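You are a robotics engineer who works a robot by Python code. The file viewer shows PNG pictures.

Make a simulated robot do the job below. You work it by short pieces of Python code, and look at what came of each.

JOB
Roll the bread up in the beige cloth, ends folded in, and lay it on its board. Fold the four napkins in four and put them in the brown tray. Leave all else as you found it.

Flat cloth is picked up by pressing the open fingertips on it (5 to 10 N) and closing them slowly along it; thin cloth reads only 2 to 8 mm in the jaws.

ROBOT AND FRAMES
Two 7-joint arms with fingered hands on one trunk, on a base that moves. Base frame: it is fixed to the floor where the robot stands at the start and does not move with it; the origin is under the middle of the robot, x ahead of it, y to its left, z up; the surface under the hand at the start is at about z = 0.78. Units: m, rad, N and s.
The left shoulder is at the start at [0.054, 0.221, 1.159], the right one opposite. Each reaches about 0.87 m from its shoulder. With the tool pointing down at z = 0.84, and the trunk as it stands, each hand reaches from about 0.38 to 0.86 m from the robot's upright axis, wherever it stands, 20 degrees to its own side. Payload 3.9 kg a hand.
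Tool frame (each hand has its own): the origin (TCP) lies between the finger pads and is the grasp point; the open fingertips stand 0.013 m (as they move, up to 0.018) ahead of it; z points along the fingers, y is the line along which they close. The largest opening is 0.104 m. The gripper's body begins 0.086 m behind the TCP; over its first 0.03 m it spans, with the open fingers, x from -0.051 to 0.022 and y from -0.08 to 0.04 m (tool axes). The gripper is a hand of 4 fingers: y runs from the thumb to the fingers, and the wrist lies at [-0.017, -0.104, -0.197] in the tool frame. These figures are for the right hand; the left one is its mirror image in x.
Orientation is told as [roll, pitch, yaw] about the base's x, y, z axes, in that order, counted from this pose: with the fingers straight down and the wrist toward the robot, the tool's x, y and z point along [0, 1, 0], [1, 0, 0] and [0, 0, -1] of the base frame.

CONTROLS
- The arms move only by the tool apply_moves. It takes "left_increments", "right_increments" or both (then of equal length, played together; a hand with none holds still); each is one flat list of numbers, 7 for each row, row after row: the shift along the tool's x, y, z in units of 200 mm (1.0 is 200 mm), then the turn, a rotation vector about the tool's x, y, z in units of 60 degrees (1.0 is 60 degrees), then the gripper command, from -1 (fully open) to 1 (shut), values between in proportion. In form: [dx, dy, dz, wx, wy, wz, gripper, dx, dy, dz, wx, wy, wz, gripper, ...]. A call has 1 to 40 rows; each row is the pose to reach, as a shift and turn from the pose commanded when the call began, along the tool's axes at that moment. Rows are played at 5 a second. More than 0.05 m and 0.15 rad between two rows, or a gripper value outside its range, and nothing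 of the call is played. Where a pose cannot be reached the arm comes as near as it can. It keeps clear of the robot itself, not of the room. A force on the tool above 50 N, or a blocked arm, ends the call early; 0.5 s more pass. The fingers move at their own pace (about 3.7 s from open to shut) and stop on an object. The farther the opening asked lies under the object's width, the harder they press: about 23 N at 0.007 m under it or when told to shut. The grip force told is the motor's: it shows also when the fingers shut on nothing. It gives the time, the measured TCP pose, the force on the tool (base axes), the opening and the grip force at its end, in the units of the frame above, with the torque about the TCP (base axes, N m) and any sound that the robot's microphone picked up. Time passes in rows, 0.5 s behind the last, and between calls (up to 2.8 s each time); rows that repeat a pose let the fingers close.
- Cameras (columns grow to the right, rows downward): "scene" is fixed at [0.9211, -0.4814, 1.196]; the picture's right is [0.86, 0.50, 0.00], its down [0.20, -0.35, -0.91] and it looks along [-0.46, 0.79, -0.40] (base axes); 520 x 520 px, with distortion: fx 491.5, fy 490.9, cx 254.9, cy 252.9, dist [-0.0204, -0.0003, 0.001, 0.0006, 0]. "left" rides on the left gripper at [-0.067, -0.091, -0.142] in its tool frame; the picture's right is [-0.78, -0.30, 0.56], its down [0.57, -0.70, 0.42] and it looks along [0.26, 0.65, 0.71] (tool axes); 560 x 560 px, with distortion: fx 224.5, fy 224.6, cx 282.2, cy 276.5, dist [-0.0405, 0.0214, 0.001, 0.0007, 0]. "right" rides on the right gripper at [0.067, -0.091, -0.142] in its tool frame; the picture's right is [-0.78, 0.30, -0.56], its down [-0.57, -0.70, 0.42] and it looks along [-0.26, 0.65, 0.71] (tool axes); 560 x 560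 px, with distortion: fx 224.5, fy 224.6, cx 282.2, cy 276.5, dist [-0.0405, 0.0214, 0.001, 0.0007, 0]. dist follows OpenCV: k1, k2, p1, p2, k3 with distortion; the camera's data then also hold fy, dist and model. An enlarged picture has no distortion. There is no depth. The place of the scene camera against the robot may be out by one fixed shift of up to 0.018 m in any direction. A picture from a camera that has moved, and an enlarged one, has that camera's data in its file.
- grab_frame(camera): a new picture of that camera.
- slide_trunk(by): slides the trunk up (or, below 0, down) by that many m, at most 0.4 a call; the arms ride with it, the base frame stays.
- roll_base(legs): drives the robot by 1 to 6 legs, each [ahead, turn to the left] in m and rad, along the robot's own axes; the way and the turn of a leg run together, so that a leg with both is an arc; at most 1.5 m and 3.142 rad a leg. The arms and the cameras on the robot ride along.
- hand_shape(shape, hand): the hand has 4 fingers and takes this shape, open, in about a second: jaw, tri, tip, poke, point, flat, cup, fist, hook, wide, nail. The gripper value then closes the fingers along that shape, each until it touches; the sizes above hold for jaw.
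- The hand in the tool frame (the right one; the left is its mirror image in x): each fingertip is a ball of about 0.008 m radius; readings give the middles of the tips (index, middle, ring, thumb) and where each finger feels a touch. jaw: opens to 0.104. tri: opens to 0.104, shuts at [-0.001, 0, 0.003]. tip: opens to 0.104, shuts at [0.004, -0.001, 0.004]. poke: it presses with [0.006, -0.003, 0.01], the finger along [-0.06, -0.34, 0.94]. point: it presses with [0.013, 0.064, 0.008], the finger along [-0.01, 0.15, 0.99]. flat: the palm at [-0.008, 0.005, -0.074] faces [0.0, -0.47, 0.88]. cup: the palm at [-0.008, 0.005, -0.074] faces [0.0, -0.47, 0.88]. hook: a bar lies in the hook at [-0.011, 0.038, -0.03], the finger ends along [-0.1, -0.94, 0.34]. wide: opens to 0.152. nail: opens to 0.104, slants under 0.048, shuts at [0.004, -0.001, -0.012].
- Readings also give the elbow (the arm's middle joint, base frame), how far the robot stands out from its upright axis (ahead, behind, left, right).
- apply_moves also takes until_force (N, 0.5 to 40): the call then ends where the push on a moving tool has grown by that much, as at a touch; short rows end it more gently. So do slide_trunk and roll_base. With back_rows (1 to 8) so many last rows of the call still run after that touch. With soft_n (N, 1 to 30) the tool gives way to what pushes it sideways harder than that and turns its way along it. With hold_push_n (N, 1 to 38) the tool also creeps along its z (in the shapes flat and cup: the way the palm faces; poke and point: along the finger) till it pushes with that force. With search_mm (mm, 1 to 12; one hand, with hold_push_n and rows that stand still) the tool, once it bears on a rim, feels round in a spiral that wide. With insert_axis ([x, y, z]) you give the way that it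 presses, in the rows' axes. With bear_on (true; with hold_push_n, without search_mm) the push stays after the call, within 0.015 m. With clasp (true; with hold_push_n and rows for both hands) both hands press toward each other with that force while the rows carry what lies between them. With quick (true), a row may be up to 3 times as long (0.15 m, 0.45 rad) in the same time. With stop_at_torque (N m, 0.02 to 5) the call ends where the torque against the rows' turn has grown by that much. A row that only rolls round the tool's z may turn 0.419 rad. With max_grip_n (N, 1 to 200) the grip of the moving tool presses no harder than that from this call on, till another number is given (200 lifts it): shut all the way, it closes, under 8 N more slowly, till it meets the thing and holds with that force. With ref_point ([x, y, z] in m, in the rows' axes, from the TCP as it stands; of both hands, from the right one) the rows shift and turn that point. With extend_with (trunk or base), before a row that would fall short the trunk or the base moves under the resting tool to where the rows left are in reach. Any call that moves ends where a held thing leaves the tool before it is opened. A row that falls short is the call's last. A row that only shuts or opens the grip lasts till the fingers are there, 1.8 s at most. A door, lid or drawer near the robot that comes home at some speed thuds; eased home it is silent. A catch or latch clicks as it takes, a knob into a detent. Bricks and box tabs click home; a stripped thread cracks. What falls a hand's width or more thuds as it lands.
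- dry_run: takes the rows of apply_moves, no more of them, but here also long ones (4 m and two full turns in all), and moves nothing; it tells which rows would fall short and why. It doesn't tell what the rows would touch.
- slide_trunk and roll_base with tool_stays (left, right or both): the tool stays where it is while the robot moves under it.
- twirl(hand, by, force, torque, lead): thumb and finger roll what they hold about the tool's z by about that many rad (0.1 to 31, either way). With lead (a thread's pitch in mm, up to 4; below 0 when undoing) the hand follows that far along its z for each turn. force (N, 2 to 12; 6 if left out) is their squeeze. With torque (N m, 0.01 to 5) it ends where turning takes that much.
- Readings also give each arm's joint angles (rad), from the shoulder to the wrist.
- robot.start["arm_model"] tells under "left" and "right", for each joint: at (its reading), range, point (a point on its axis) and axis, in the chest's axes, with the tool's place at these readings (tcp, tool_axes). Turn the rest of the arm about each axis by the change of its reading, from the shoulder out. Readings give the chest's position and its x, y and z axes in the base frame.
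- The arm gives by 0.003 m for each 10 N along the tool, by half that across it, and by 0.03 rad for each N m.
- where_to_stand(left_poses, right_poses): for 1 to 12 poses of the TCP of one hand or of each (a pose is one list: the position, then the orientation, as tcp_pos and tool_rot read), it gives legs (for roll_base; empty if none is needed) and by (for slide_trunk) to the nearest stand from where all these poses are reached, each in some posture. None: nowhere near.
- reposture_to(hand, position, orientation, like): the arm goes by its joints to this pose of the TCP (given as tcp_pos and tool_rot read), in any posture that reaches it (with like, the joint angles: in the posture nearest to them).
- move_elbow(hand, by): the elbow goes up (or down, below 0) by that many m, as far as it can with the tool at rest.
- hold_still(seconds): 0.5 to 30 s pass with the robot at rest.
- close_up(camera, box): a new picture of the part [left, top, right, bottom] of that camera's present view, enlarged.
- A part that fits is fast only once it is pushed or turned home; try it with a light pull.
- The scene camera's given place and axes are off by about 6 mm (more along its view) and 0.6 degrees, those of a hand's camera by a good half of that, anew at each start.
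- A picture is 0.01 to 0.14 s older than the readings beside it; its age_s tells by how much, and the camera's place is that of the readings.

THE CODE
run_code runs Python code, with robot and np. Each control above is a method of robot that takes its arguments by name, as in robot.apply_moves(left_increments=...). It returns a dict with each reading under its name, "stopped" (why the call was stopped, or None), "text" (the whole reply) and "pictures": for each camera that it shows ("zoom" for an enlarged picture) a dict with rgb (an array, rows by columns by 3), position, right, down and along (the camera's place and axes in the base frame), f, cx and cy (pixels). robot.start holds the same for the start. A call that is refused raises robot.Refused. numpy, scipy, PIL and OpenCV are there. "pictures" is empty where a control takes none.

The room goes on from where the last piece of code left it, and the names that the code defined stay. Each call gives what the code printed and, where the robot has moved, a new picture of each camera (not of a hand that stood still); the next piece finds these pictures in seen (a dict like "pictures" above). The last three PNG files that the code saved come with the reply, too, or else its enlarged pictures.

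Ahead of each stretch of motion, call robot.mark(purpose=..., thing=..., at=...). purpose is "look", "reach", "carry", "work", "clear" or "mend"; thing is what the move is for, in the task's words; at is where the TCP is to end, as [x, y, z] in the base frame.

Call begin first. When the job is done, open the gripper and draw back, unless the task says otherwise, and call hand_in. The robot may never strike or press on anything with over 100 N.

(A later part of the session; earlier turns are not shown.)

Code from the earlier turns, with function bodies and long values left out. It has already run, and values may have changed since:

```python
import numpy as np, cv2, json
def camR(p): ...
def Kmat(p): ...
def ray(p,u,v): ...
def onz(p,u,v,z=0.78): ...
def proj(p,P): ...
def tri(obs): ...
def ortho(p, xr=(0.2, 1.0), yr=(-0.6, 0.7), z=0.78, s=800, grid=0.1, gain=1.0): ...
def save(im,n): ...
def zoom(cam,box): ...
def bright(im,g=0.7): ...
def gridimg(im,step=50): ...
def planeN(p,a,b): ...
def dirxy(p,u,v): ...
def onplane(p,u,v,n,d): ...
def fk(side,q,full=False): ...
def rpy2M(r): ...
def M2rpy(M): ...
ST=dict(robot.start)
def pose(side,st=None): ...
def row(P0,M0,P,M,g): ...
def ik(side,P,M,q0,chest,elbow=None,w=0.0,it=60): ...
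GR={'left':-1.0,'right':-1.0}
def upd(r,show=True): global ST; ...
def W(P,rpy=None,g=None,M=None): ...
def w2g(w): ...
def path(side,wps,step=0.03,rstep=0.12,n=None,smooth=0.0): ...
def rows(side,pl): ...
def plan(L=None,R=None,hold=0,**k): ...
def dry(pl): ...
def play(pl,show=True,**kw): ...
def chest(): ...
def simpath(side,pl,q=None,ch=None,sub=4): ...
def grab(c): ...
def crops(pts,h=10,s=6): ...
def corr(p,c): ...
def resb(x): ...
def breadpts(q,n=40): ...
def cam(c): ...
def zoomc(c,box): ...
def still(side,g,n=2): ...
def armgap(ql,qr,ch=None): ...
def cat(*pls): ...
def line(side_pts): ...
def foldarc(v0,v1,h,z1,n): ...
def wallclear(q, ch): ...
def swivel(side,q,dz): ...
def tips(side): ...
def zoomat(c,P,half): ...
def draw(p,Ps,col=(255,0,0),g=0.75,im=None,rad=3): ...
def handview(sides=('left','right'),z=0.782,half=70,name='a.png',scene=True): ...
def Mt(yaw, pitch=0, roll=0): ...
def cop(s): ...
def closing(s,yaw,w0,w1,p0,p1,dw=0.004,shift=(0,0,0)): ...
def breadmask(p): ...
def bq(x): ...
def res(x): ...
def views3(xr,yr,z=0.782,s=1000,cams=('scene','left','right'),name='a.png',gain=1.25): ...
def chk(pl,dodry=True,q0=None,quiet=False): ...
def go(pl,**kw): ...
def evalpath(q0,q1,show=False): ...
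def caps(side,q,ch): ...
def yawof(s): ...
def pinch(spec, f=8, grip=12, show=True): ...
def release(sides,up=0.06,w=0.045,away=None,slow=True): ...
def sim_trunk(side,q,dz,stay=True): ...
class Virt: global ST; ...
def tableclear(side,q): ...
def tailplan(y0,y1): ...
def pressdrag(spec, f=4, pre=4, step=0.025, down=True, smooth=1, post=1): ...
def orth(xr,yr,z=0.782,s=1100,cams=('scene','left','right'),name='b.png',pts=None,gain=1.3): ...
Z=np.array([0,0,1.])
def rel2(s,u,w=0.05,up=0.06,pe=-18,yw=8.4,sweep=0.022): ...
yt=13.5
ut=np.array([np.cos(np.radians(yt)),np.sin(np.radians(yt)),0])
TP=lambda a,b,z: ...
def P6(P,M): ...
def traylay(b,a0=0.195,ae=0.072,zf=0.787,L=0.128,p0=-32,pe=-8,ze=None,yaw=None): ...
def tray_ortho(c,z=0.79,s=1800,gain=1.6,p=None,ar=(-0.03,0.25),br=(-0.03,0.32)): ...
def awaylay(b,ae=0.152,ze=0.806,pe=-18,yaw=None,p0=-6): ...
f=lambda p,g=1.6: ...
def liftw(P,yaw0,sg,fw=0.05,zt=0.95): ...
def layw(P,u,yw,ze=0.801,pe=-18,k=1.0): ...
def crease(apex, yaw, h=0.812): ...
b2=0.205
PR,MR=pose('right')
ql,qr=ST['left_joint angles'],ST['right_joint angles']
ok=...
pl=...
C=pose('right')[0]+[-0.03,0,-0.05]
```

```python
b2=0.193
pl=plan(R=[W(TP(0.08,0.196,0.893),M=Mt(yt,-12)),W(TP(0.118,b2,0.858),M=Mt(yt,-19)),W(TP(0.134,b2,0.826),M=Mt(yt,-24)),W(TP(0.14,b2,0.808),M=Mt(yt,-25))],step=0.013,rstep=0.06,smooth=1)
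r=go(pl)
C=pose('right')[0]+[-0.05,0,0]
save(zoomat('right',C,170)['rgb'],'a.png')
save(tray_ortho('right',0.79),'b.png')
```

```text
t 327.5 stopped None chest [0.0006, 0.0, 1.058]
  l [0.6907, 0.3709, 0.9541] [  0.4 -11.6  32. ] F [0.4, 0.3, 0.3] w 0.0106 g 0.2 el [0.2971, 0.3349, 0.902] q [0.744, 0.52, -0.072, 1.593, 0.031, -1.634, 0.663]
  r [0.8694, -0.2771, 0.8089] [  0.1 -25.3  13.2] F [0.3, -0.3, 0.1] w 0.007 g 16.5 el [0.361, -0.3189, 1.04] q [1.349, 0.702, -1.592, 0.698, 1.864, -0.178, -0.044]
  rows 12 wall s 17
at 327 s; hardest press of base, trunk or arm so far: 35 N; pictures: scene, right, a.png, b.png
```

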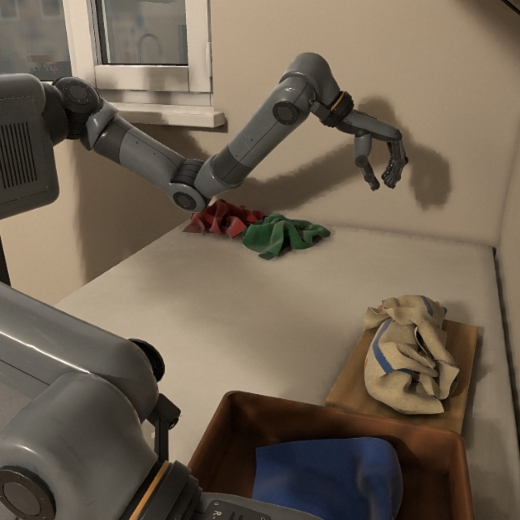

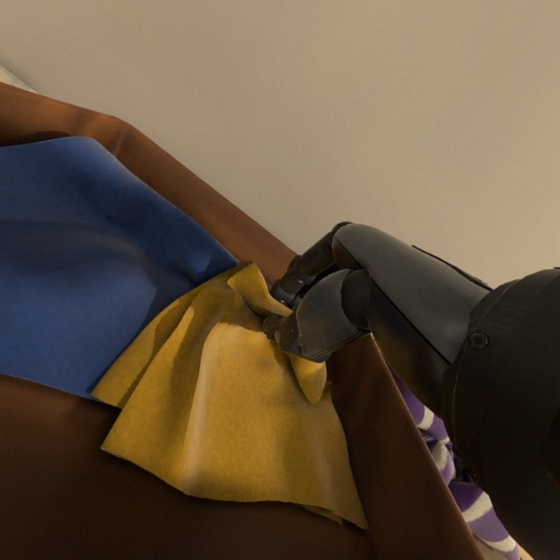

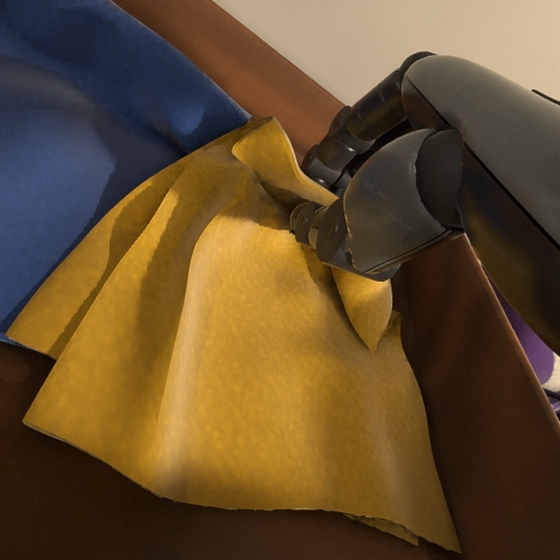

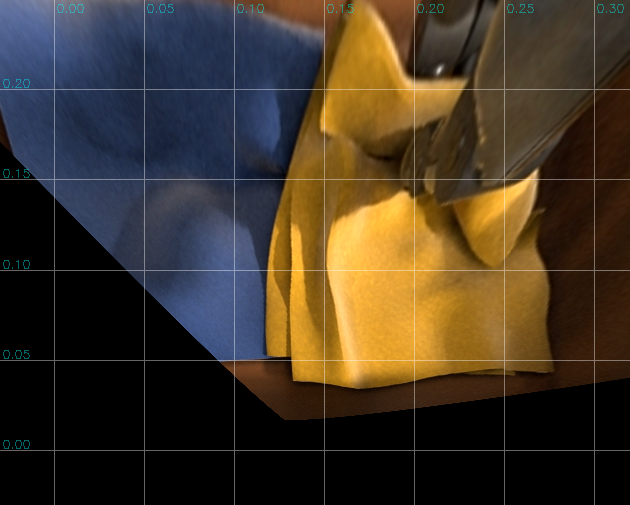

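```python
P,M=pose('right')
Mq=lambda p:Mt(yt,p)
pl={'right':[(P+0.003*ut,Mq(-26),w2g(0.014)),(P+0.007*ut+0.001*Z,Mq(-28),w2g(0.022)),(P+0.011*ut+0.003*Z,Mq(-30),w2g(0.028)),(P+0.014*ut+0.007*Z,Mq(-32),w2g(0.03)),(P+0.017*ut+0.013*Z,Mq(-34),w2g(0.03)),(P+0.02*ut+0.024*Z,Mq(-35),w2g(0.03)),(P+0.018*ut+0.044*Z,Mq(-33),w2g(0.03)),(P+0.005*ut+0.065*Z,Mq(-28),w2g(0.03)),(P-0.015*ut+0.09*Z,Mq(-21),w2g(0.03)),(P-0.04*ut+0.11*Z,Mq(-14),w2g(0.03))]}
Q=chk(pl)
robot.mark(purpose='clear',thing='yellow napkin in the tray',at=list(pl['right'][-1][0]))
if Q['ok']:
    r=go(pl)
    save(zoomat('right',TP(0.11,0.17,0.79),110)['rgb'],'a.png')
    save(tray_ortho('right',0.795),'b.png')
```

```text
right err 0.0000 margin [1.24 1.06 0.62 0.59 0.79 1.57 2.73] elbow [ 0.343 -0.342  1.149] q [ 1.73  0.9  -1.94  0.97  2.07 -0.43  0.07] 
  gap (0.318, 0, 0) row 9 of 10
  dry: every row is in reach
t 330.0 stopped None chest [0.0007, -0.0002, 1.0581]
  l [0.6908, 0.3705, 0.954] [  0.4 -11.6  32. ] F [0.1, 0.1, 0.5] w 0.0106 g 0.1 el [0.2971, 0.3349, 0.902] q [0.744, 0.52, -0.072, 1.593, 0.031, -1.634, 0.663]
  r [0.8308, -0.287, 0.9188] [  0.2 -13.9  13.4] F [0.2, -0.7, -0.4] w 0.029 g 0.1 el [0.341, -0.354, 1.1329] q [1.637, 0.93, -1.766, 0.988, 1.881, -0.49, 0.138]
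  rows 10 wall s 8
at 330 s; hardest press of base, trunk or arm so far: 35 N; pictures: scene, right, a.png, b.png
```

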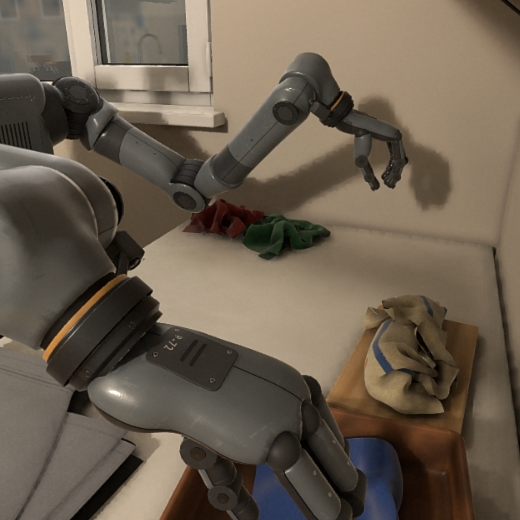

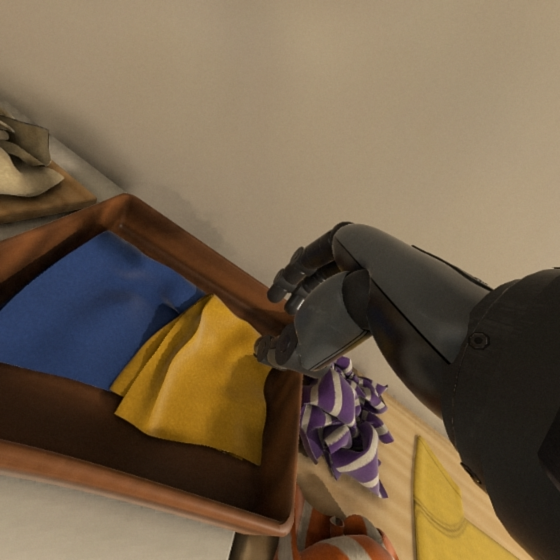

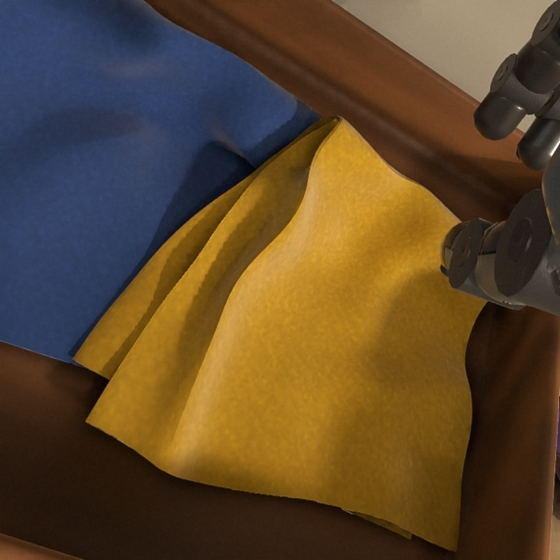

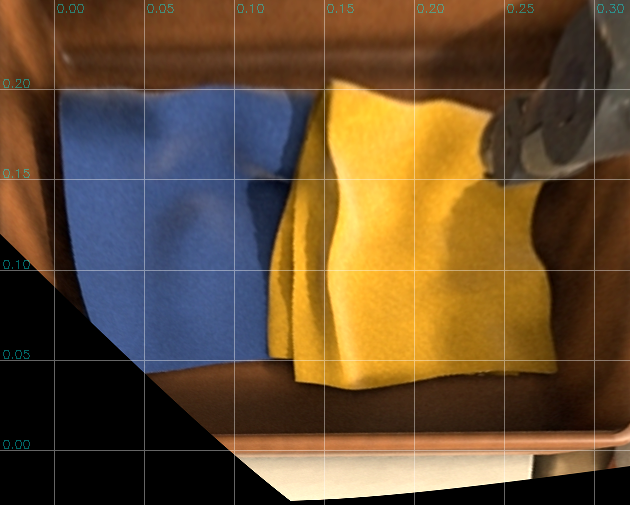

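```python
robot.mark(purpose='clear',thing='brown tray',at=[0.60,-0.18,0.97])
pl=plan(R=[W([0.73,-0.25,0.96],M=Mt(15,-10),g=0.6),W([0.60,-0.18,0.97],M=Mt(22,-8),g=0.8)],smooth=1)
r=go(pl)
ql,qr=ST['left_joint angles'],ST['right_joint angles']; ok=True
for dz in(0.06,0.12,0.18,0.25):
    q_=sim_trunk('left',ql,dz); c_=wallclear(q_,chest()+[0,0,dz]); print(dz,c_,q_.round(2),sim_trunk('right',qr,dz).round(2)); ok&=c_[1]>0.03
if ok:
    robot.mark(purpose='reach',thing='green napkin, free corner',at=[0.49,0.33,0.82])
    r=robot.slide_trunk(by=0.25,tool_stays='both'); upd(r)
pg=zoomat('scene',[0.40,0.42,0.80],85); pg2=zoomat('scene',[0.48,0.35,0.79],35)
save(np.hstack([f(pg,1.7),f(pg2,1.7)]),'a.png')
save(ortho(pg,xr=(0.15,0.6),yr=(0.25,0.65),z=0.783,s=1400,grid=0.05,gain=1.6),'b.png')
```

```text
t 332.3 stopped None chest [0.0, 0.0001, 1.0574]
  l [0.6902, 0.3709, 0.9545] [  0.4 -11.6  32. ] F [0.3, -0.3, 0.5] w 0.0106 g 0.2 el [0.2981, 0.3349, 0.901] q [0.745, 0.52, -0.072, 1.593, 0.033, -1.635, 0.663]
  r [0.5988, -0.1797, 0.97] [-0.1 -7.8 22.2] F [0.3, -0.3, -0.5] w 0.0113 g 0.0 el [0.204, -0.4489, 1.211] q [2.077, 1.513, -2.026, 2.161, 1.332, -0.625, 0.845]
  rows 9 wall s 2
0.06 (0.12, 0.078) [ 0.63  0.49 -0.09  1.6  -0.01 -1.53  0.71] [ 1.94  1.48 -2.07  2.17  1.06 -0.53  1.03]
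0.12 (0.12, 0.067) [ 0.53  0.46 -0.12  1.57 -0.05 -1.41  0.76] [ 1.76  1.43 -2.06  2.13  0.76 -0.47  1.23]
0.18 (0.122, 0.067) [ 0.46  0.44 -0.16  1.5  -0.1  -1.27  0.81] [ 1.55  1.37 -2.    2.04  0.49 -0.43  1.41]
0.25 (0.127, 0.078) [ 0.41  0.41 -0.2   1.37 -0.16 -1.11  0.89] [ 1.3   1.27 -1.9   1.9   0.23 -0.41  1.56]
t 336.4 stopped None chest [0.0002, -0.0001, 1.305]
  l [0.6908, 0.37, 0.9532] [  0.5 -11.6  32.3] F [0.2, 0.1, 0.7] w 0.0106 g 0.0 el [0.22, 0.321, 1.073] q [0.41, 0.408, -0.204, 1.372, -0.162, -1.117, 0.902]
  r [0.5998, -0.1798, 0.969] [-0.2 -7.8 22.3] F [0.1, -0.2, 0.1] w 0.0083 g 0.1 el [0.268, -0.4478, 1.3309] q [1.312, 1.267, -1.902, 1.904, 0.241, -0.408, 1.552]
at 336 s; hardest press of base, trunk or arm so far: 35 N; pictures: scene, right, a.png, b.png
```

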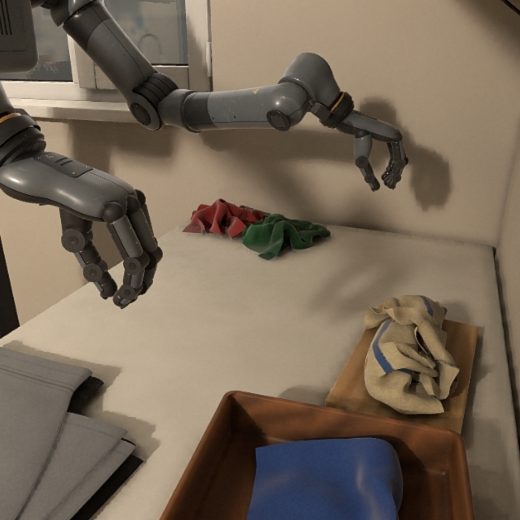

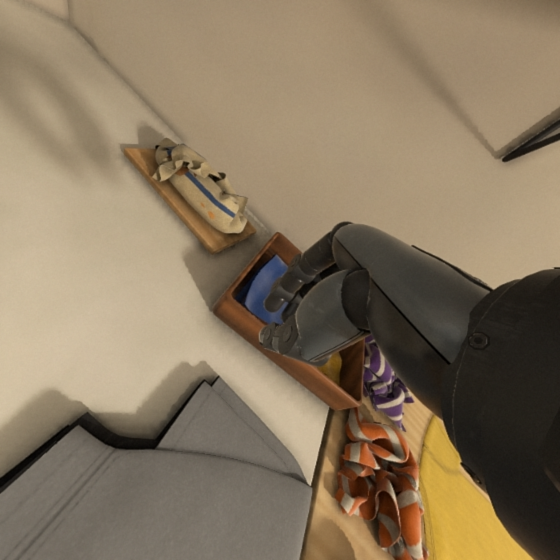

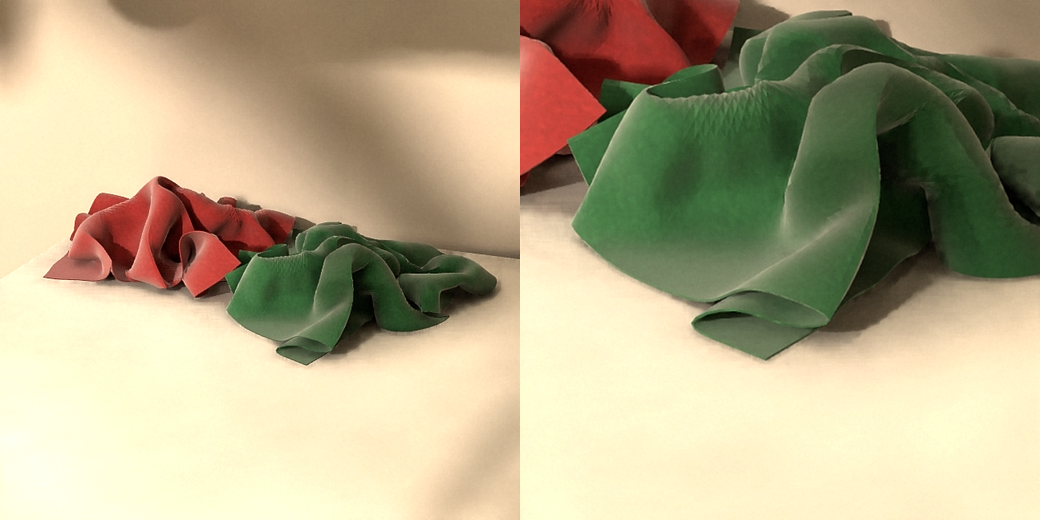

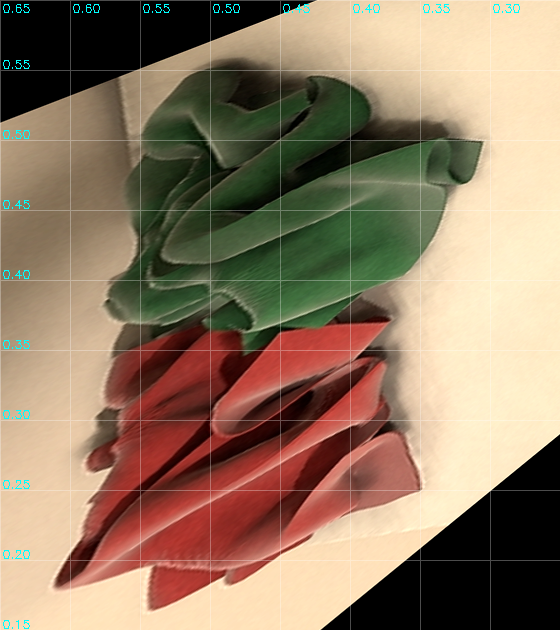

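```python
def thumbTCP(xy,yaw,pitch,w,z):
    # TCP so that the thumb tip's middle is over xy, at height z
    M=Mt(yaw,pitch); return np.r_[xy,z]-M@np.array([0,-(w/2+0.008),0.002])
wth=0.026; pth=-9
A=thumbTCP((0.488,0.315),18,pth,wth,0.812)
pl=plan(L=[W([0.58,0.33,0.90],M=Mt(24,-10),g=w2g(wth)),W(A+0.025*Z,M=Mt(18,pth)),W(A)],smooth=1)
Q=chk(pl)
r=go(pl)
handview(('left',),half=80)
T=tips('left'); print(T.round(4))
save(ortho(zoomat('left',[0.47,0.36,0.79],130),xr=(0.35,0.58),yr=(0.25,0.5),z=0.784,s=2200,grid=0.01,gain=1.8),'b.png')
```

```text
left err 0.0000 margin [0.94 0.81 2.28 0.7  2.61 0.89 2.12] elbow [0.033 0.329 1.037] q [-0.21  0.41 -0.29  1.75 -0.26 -0.81  0.86] wall,sill [0.092 0.037]
  gap (0.322, 0, 0) row 1 of 9
  dry: every row is in reach
t 339.1 stopped None chest [0.0007, -0.0002, 1.3084]
  l [0.5074, 0.3221, 0.8199] [-0.1 -9.3 17.9] F [0.4, 0.4, 0.1] w 0.0254 g 0.0 el [0.0309, 0.325, 1.0391] q [-0.22, 0.391, -0.276, 1.749, -0.26, -0.798, 0.846]
  r [0.6, -0.1801, 0.9697] [-0.3 -7.8 22.3] F [0.2, -0.1, 0.0] w 0.0083 g 0.0 el [0.2682, -0.448, 1.332] q [1.304, 1.264, -1.899, 1.897, 0.232, -0.407, 1.557]
  rows 9 wall s 3
[[0.5295 0.3199 0.8197]
 [0.524  0.3391 0.8186]
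 [0.518  0.3577 0.823 ]
 [0.4877 0.3162 0.8133]]
at 339 s; hardest press of base, trunk or arm so far: 35 N; pictures: scene, left, a.png, b.png
```

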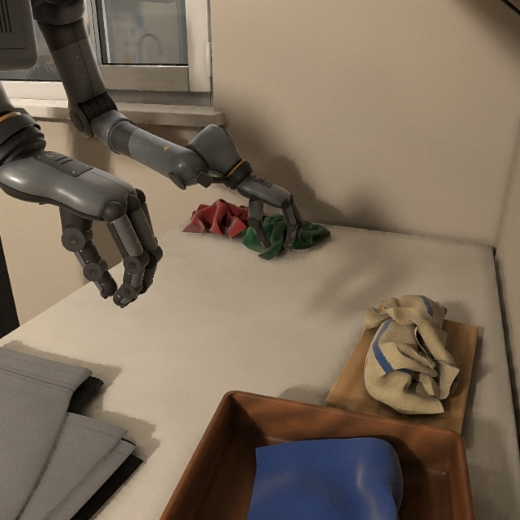

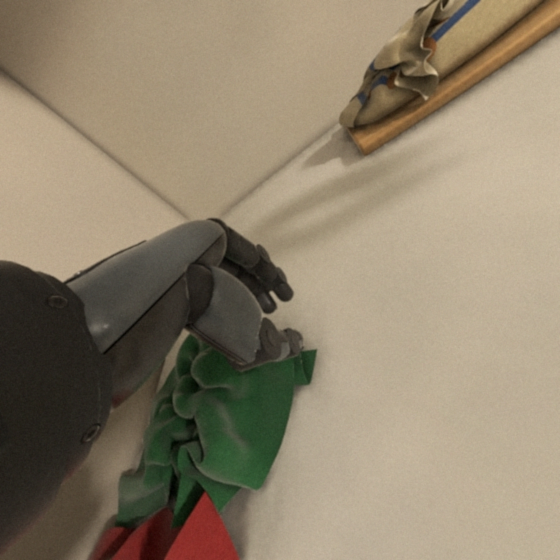

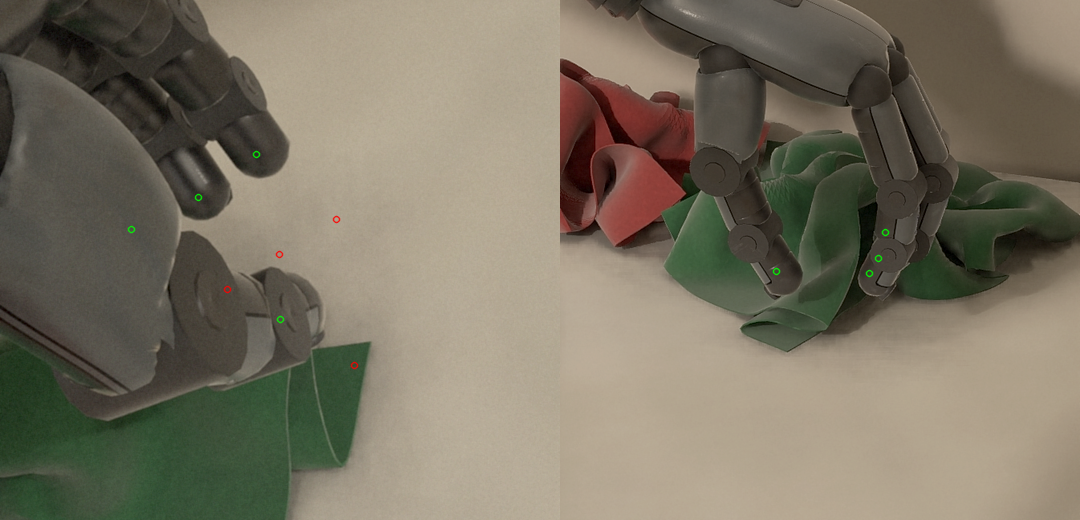

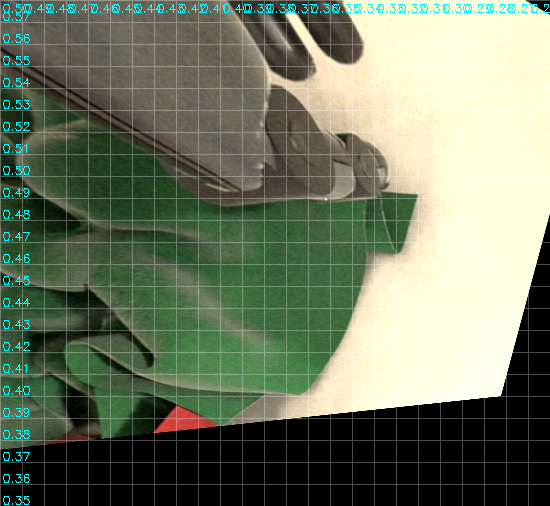

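```python
def thumbdrag(wps,pre=4,f=4,step=0.022,post=0,zt=0.7935,start=None):
    if start is not None:
        go(plan(L=[W(thumbTCP(start,yawof('left'),pth,wth,zt+0.002))],step=0.02),show=False)
    P,M=pose('left')
    pl=plan(L=[W(thumbTCP(xy,y,pth,wth,zt),M=Mt(y,pth)) for xy,y in wps],step=step,smooth=2,hold=post)
    p0={'left':[(np.r_[P[:2],pl['left'][0][0][2]],M,GR['left'])]*pre}
    return go(cat(p0,pl),hold_push_n=f)
robot.mark(purpose='carry',thing='green napkin to the clear part of the table',at=[0.68,0.02,0.80])
r=thumbdrag([((0.55,0.24),12),((0.61,0.13),3)],start=(0.488,0.3175))
views3((0.2,0.8),(-0.1,0.62),s=800,name='b.png',gain=1.4)
```

```text
t 343.3 stopped None chest [0.0005, -0.0003, 1.3076]
  l [0.6307, 0.1304, 0.7962] [ 0.1 -8.7  3.1] F [0.4, 0.6, 1.0] w 0.0263 g 0.0 el [0.172, 0.2419, 1.0349] q [0.253, 0.131, -0.482, 1.223, -0.332, -0.745, 0.831]
  r [0.5996, -0.1803, 0.9699] [-0.2 -7.8 22.3] F [0.2, 0.1, 0.1] w 0.0083 g 0.1 el [0.2682, -0.448, 1.332] q [1.306, 1.267, -1.899, 1.902, 0.234, -0.408, 1.555]
  rows 15 wall s 15
at 343 s; hardest press of base, trunk or arm so far: 35 N; pictures: scene, left, b.png
```

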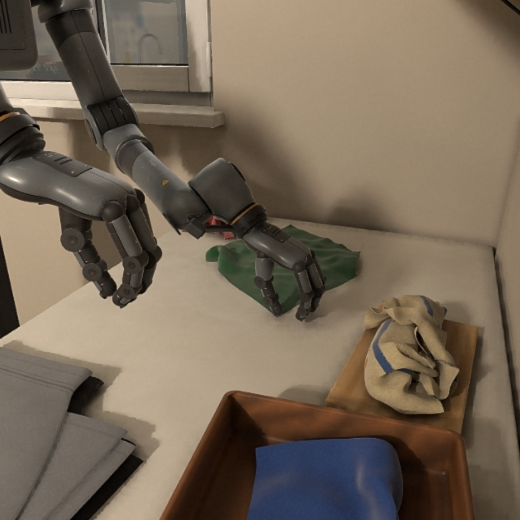

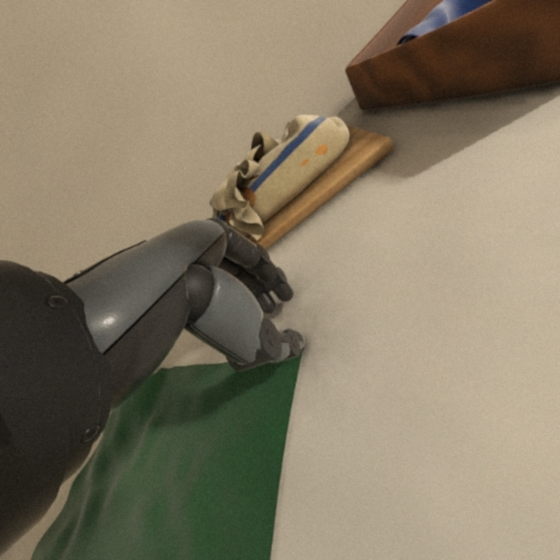

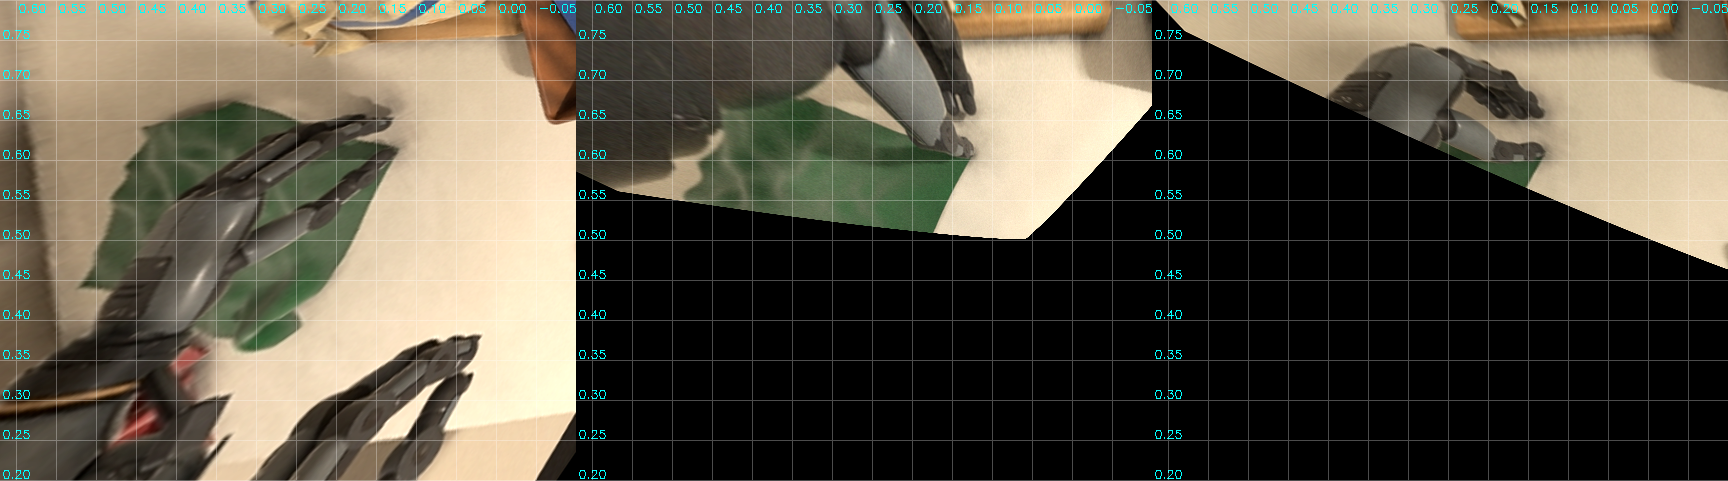

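```python
save(np.hstack([f(zoomat('scene',[0.55,0.3,0.79],85),1.7),f(zoomat('scene',[0.40,0.29,0.79],30),1.8),f(zoomat('scene',[0.65,0.39,0.79],35),1.8)]),'a.png')
save(np.hstack([f(zoomat('left',[0.61,0.14,0.785],45),1.7),f(zoomat('right',[0.61,0.14,0.785],35),1.7),f(zoomat('left',[0.66,0.36,0.785],55),2.2)]),'b.png')
```

```text
at 343 s; hardest press of base, trunk or arm so far: 35 N; pictures: a.png, b.png
```

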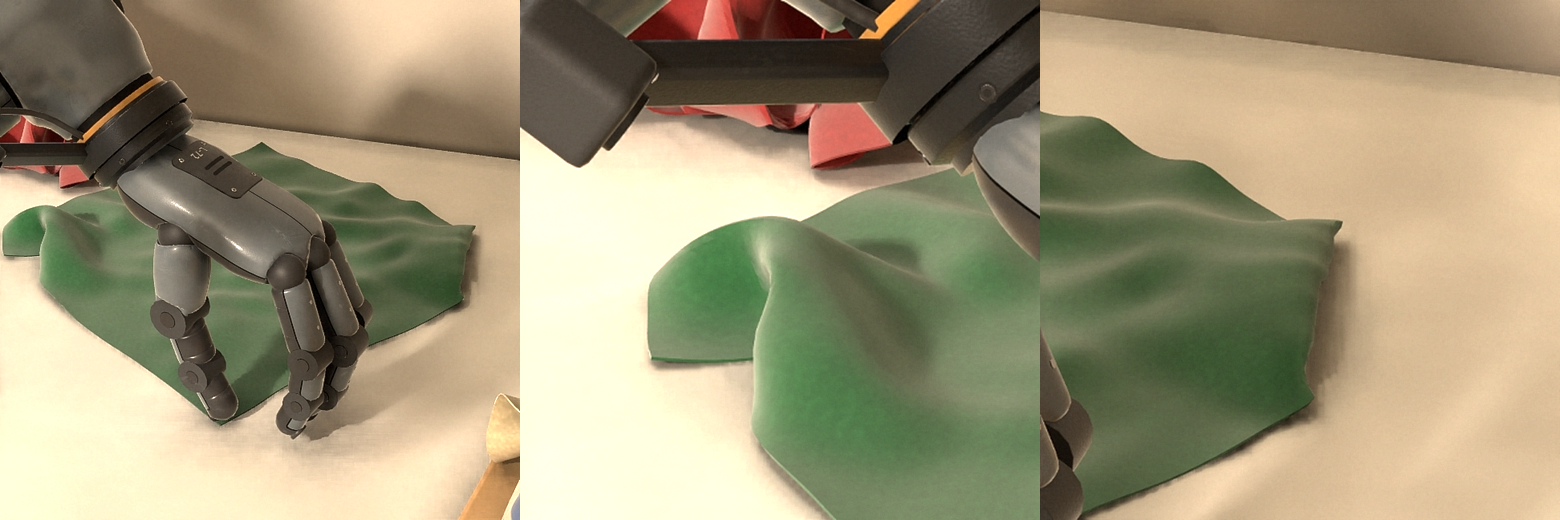

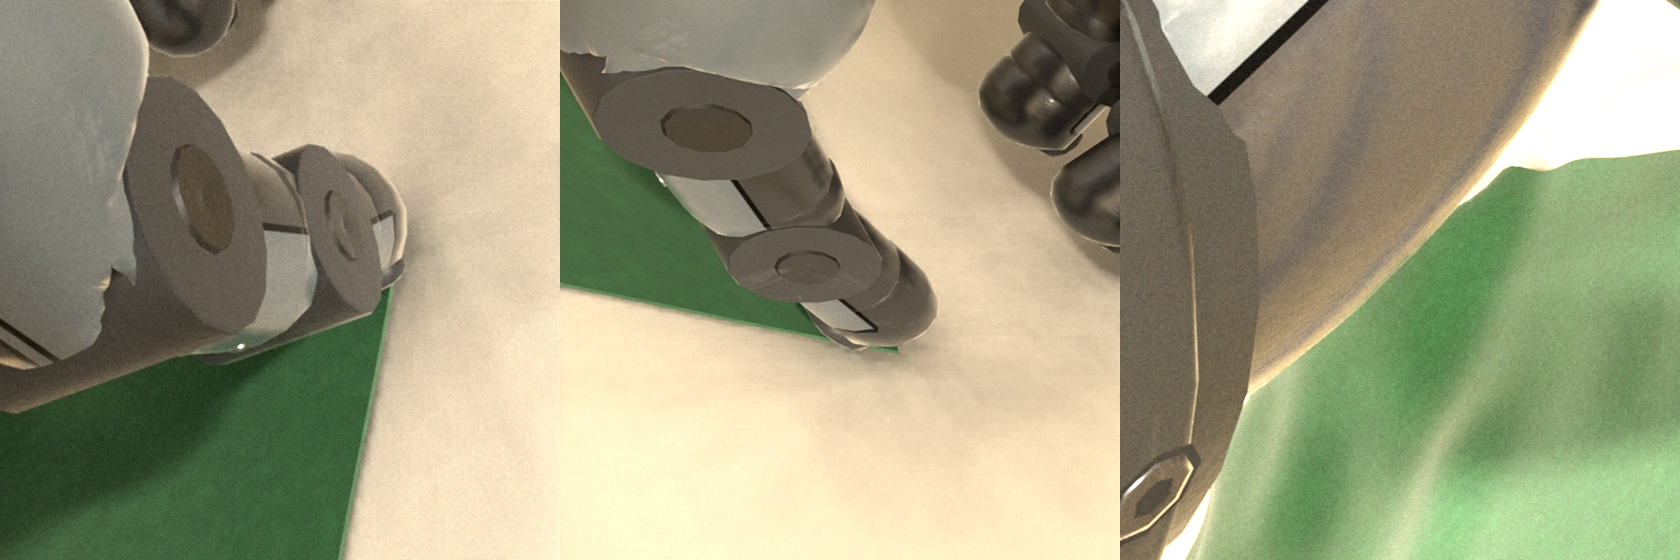

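```python
PL,ML=pose('left')
pLg=np.array([0.459,0.248]); pRg=np.array([0.597,0.158])
for yl,yr,yl2,yr2 in((5,45,10,55),(0,35,10,45)):
    pl=plan(L=[W(PL+0.035*Z),W([0.53,0.22,0.86],M=Mt(yl,-4),g=0.7),W([*pLg,0.825],M=Mt(yl,-1.4),g=0.8),W([*pLg,0.812])],R=[W([0.61,-0.12,0.94],M=Mt(30,-5)),W([0.61,0.05,0.87],M=Mt(yr,-2)),W([*pRg,0.83],M=Mt(yr,-1.4)),W([*pRg,0.812])],smooth=1)
    pl2={'left':[(np.r_[pLg+(np.array([0.50,0.008])-pLg)*k/10,0.794],Mt(yl+(yl2-yl)*k/10,-1.4),0.8) for k in range(11)],'right':[(np.r_[pRg+(np.array([0.665,0.02])-pRg)*k/10,0.794],Mt(yr+(yr2-yr)*k/10,-1.4),0.8) for k in range(11)]}
    Q=chk(cat(pl,pl2)); print(Q['gaps'],min(q[3] for q in Q['right']))
```

```text
left err 0.0000 margin [0.87 0.29 1.92 0.59 2.21 0.96 1.99] elbow [0.09  0.172 1.022] q [-0.01 -0.11 -0.64  1.4  -0.66 -1.04  1.01] wall,sill [0.102 0.048]
  right err 0.0137 margin [1.58 0.38 0.02 0.43 1.92 1.59 1.48] elbow [ 0.343 -0.182  1.183] q [ 1.21  0.09 -2.55  0.46  0.69  0.42  1.5 ] 
  gap (0.039, 5, 8) row 24 of 24
  dry: every row is in reach
[0.19, 0.169, 0.149, 0.133, 0.119, 0.107, 0.098, 0.09, 0.082, 0.074, 0.07, 0.069, 0.07, 0.07, 0.069, 0.067, 0.062, 0.057, 0.052, 0.049, 0.046, 0.043, 0.041, 0.039] 0.46346829731270317
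  left err 0.0000 margin [0.87 0.28 1.93 0.58 2.2  0.97 2.  ] elbow [0.089 0.17  1.022] q [-0.02 -0.12 -0.64  1.4  -0.66 -1.04  1.  ] wall,sill [0.088 0.034]
  right err 0.0000 margin [1.61 0.4  0.15 0.67 1.92 1.56 1.48] elbow [ 0.358 -0.192  1.212] q [ 1.3   0.17 -2.41  0.76  0.95  0.13  1.25] 
  gap (0.029, 5, 8) row 23 of 24
  dry: every row is in reach
[0.19, 0.17, 0.149, 0.131, 0.115, 0.102, 0.092, 0.083, 0.075, 0.069, 0.066, 0.067, 0.062, 0.062, 0.056, 0.051, 0.046, 0.042, 0.038, 0.035, 0.033, 0.03, 0.029, 0.029] 0.758533523665061
at 343 s; hardest press of base, trunk or arm so far: 35 N; pictures: scene
```

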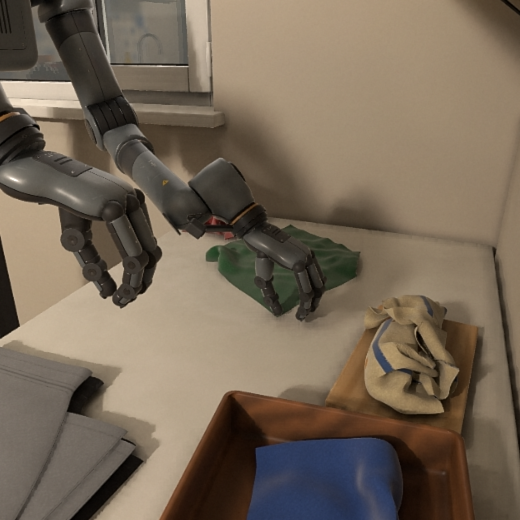

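```python
yl,yr,yl2,yr2=2,30,12,48
pl=plan(L=[W(PL+0.035*Z),W([0.53,0.22,0.86],M=Mt(yl,-4),g=0.7),W([*pLg,0.825],M=Mt(yl,-1.4),g=0.8),W([*pLg,0.815])],R=[W([0.61,-0.12,0.94],M=Mt(26,-5)),W([0.61,0.05,0.87],M=Mt(yr,-2)),W([*pRg,0.83],M=Mt(yr,-1.4)),W([*pRg,0.815])],smooth=1)
robot.mark(purpose='reach',thing='green napkin, right edge',at=[*pLg,0.815])
r=go(pl)
handview()
orth((0.25,0.75),(0.05,0.55),gain=1.5)
```

```text
t 346.4 stopped None chest [0.0002, -0.0004, 1.3085]
  l [0.4585, 0.2493, 0.8148] [ 0.  -1.6  1.7] F [0.3, 0.4, 0.3] w 0.011 g 0.1 el [0.0139, 0.3501, 1.0521] q [-0.271, 0.499, -0.422, 1.918, -0.049, -0.876, 0.639]
  r [0.5984, 0.1584, 0.8155] [ 0.2 -1.6 29.9] F [0.3, -0.5, -0.1] w 0.0083 g 0.0 el [0.3428, -0.1559, 1.195] q [1.23, 0.052, -1.965, 0.922, 0.632, -0.483, 1.463]
  rows 13 wall s 5
at 346 s; hardest press of base, trunk or arm so far: 35 N; pictures: scene, right, left, a.png, b.png
```

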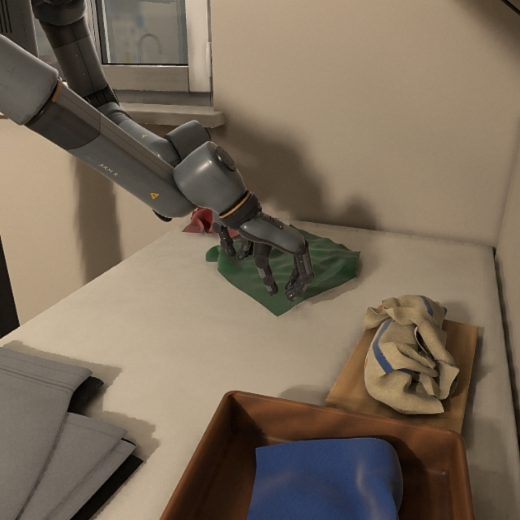

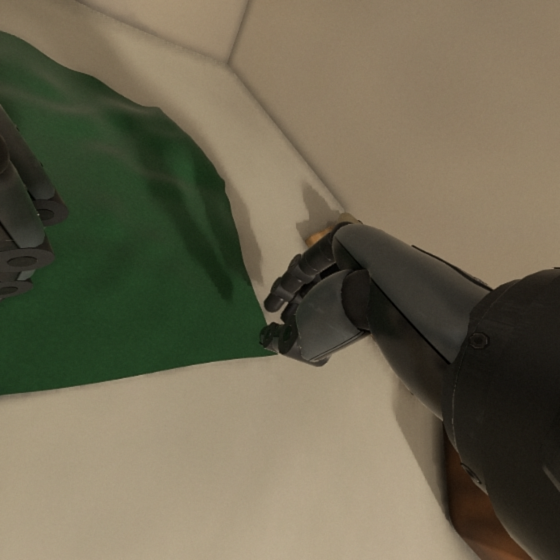

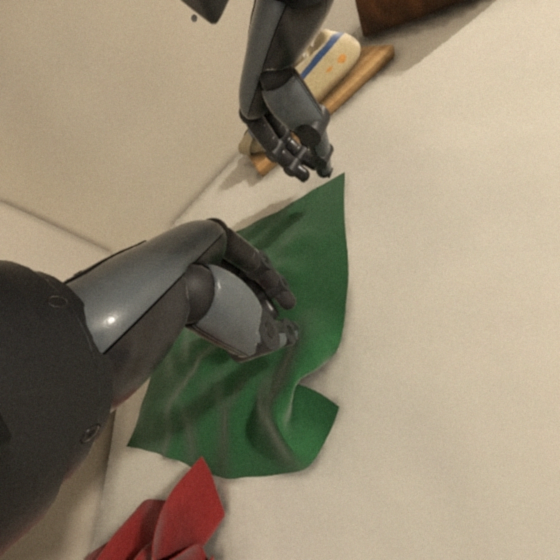

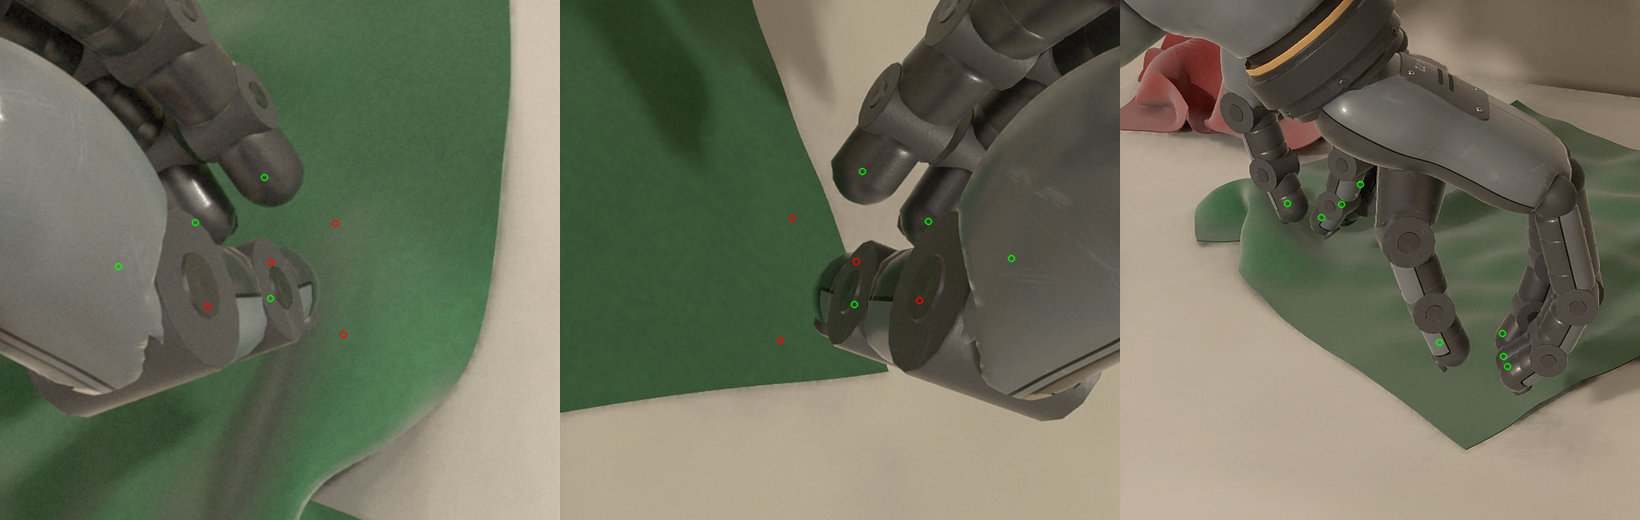

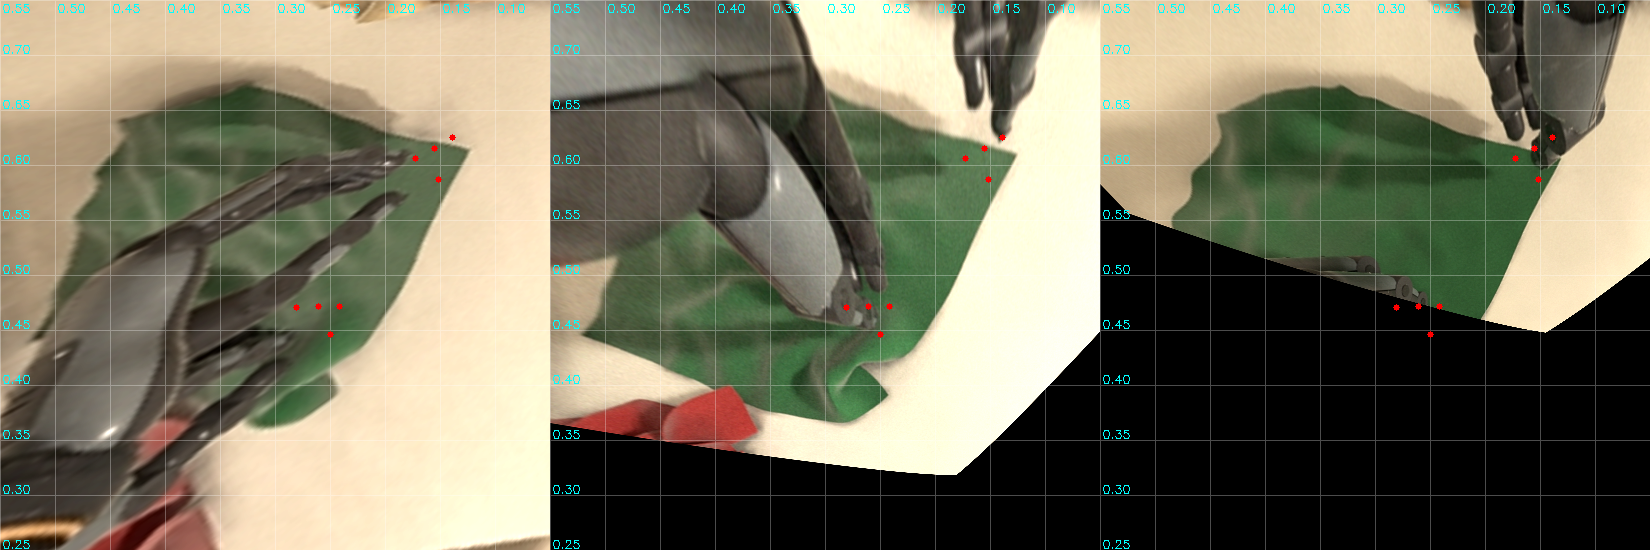

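```python
robot.mark(purpose='work',thing='green napkin: draw it square and flat',at=[0.502,0.0,0.794])
r=pressdrag({'left':((0.459,0.241),[((0.483,0.12),7),((0.50,-0.003),12)]),'right':((0.595,0.160),[((0.637,0.083),41),((0.658,0.008),50)])},step=0.018)
orth((0.25,0.75),(-0.1,0.45),gain=1.5)
save(f(zoomat('scene',[0.53,0.15,0.79],115),1.6),'a.png')
```

```text
t 351.2 stopped None chest [-0.0008, -0.0005, 1.3082]
  l [0.4998, -0.003, 0.7941] [ 0.3 -1.2 11.9] F [0.7, 1.5, 3.3] w 0.0114 g 0.1 el [0.098, 0.1689, 1.0241] q [0.017, -0.124, -0.668, 1.361, -0.672, -1.079, 1.08]
  r [0.6582, 0.0089, 0.7905] [-0.2 -1.5 49.9] F [-0.2, 0.7, 4.3] w 0.0107 g 0.1 el [0.359, -0.194, 1.216] q [1.312, 0.171, -2.471, 0.775, 1.044, 0.206, 1.127]
  rows 19 wall s 18
at 351 s; hardest press of base, trunk or arm so far: 35 N; pictures: scene, right, left, b.png, a.png
```

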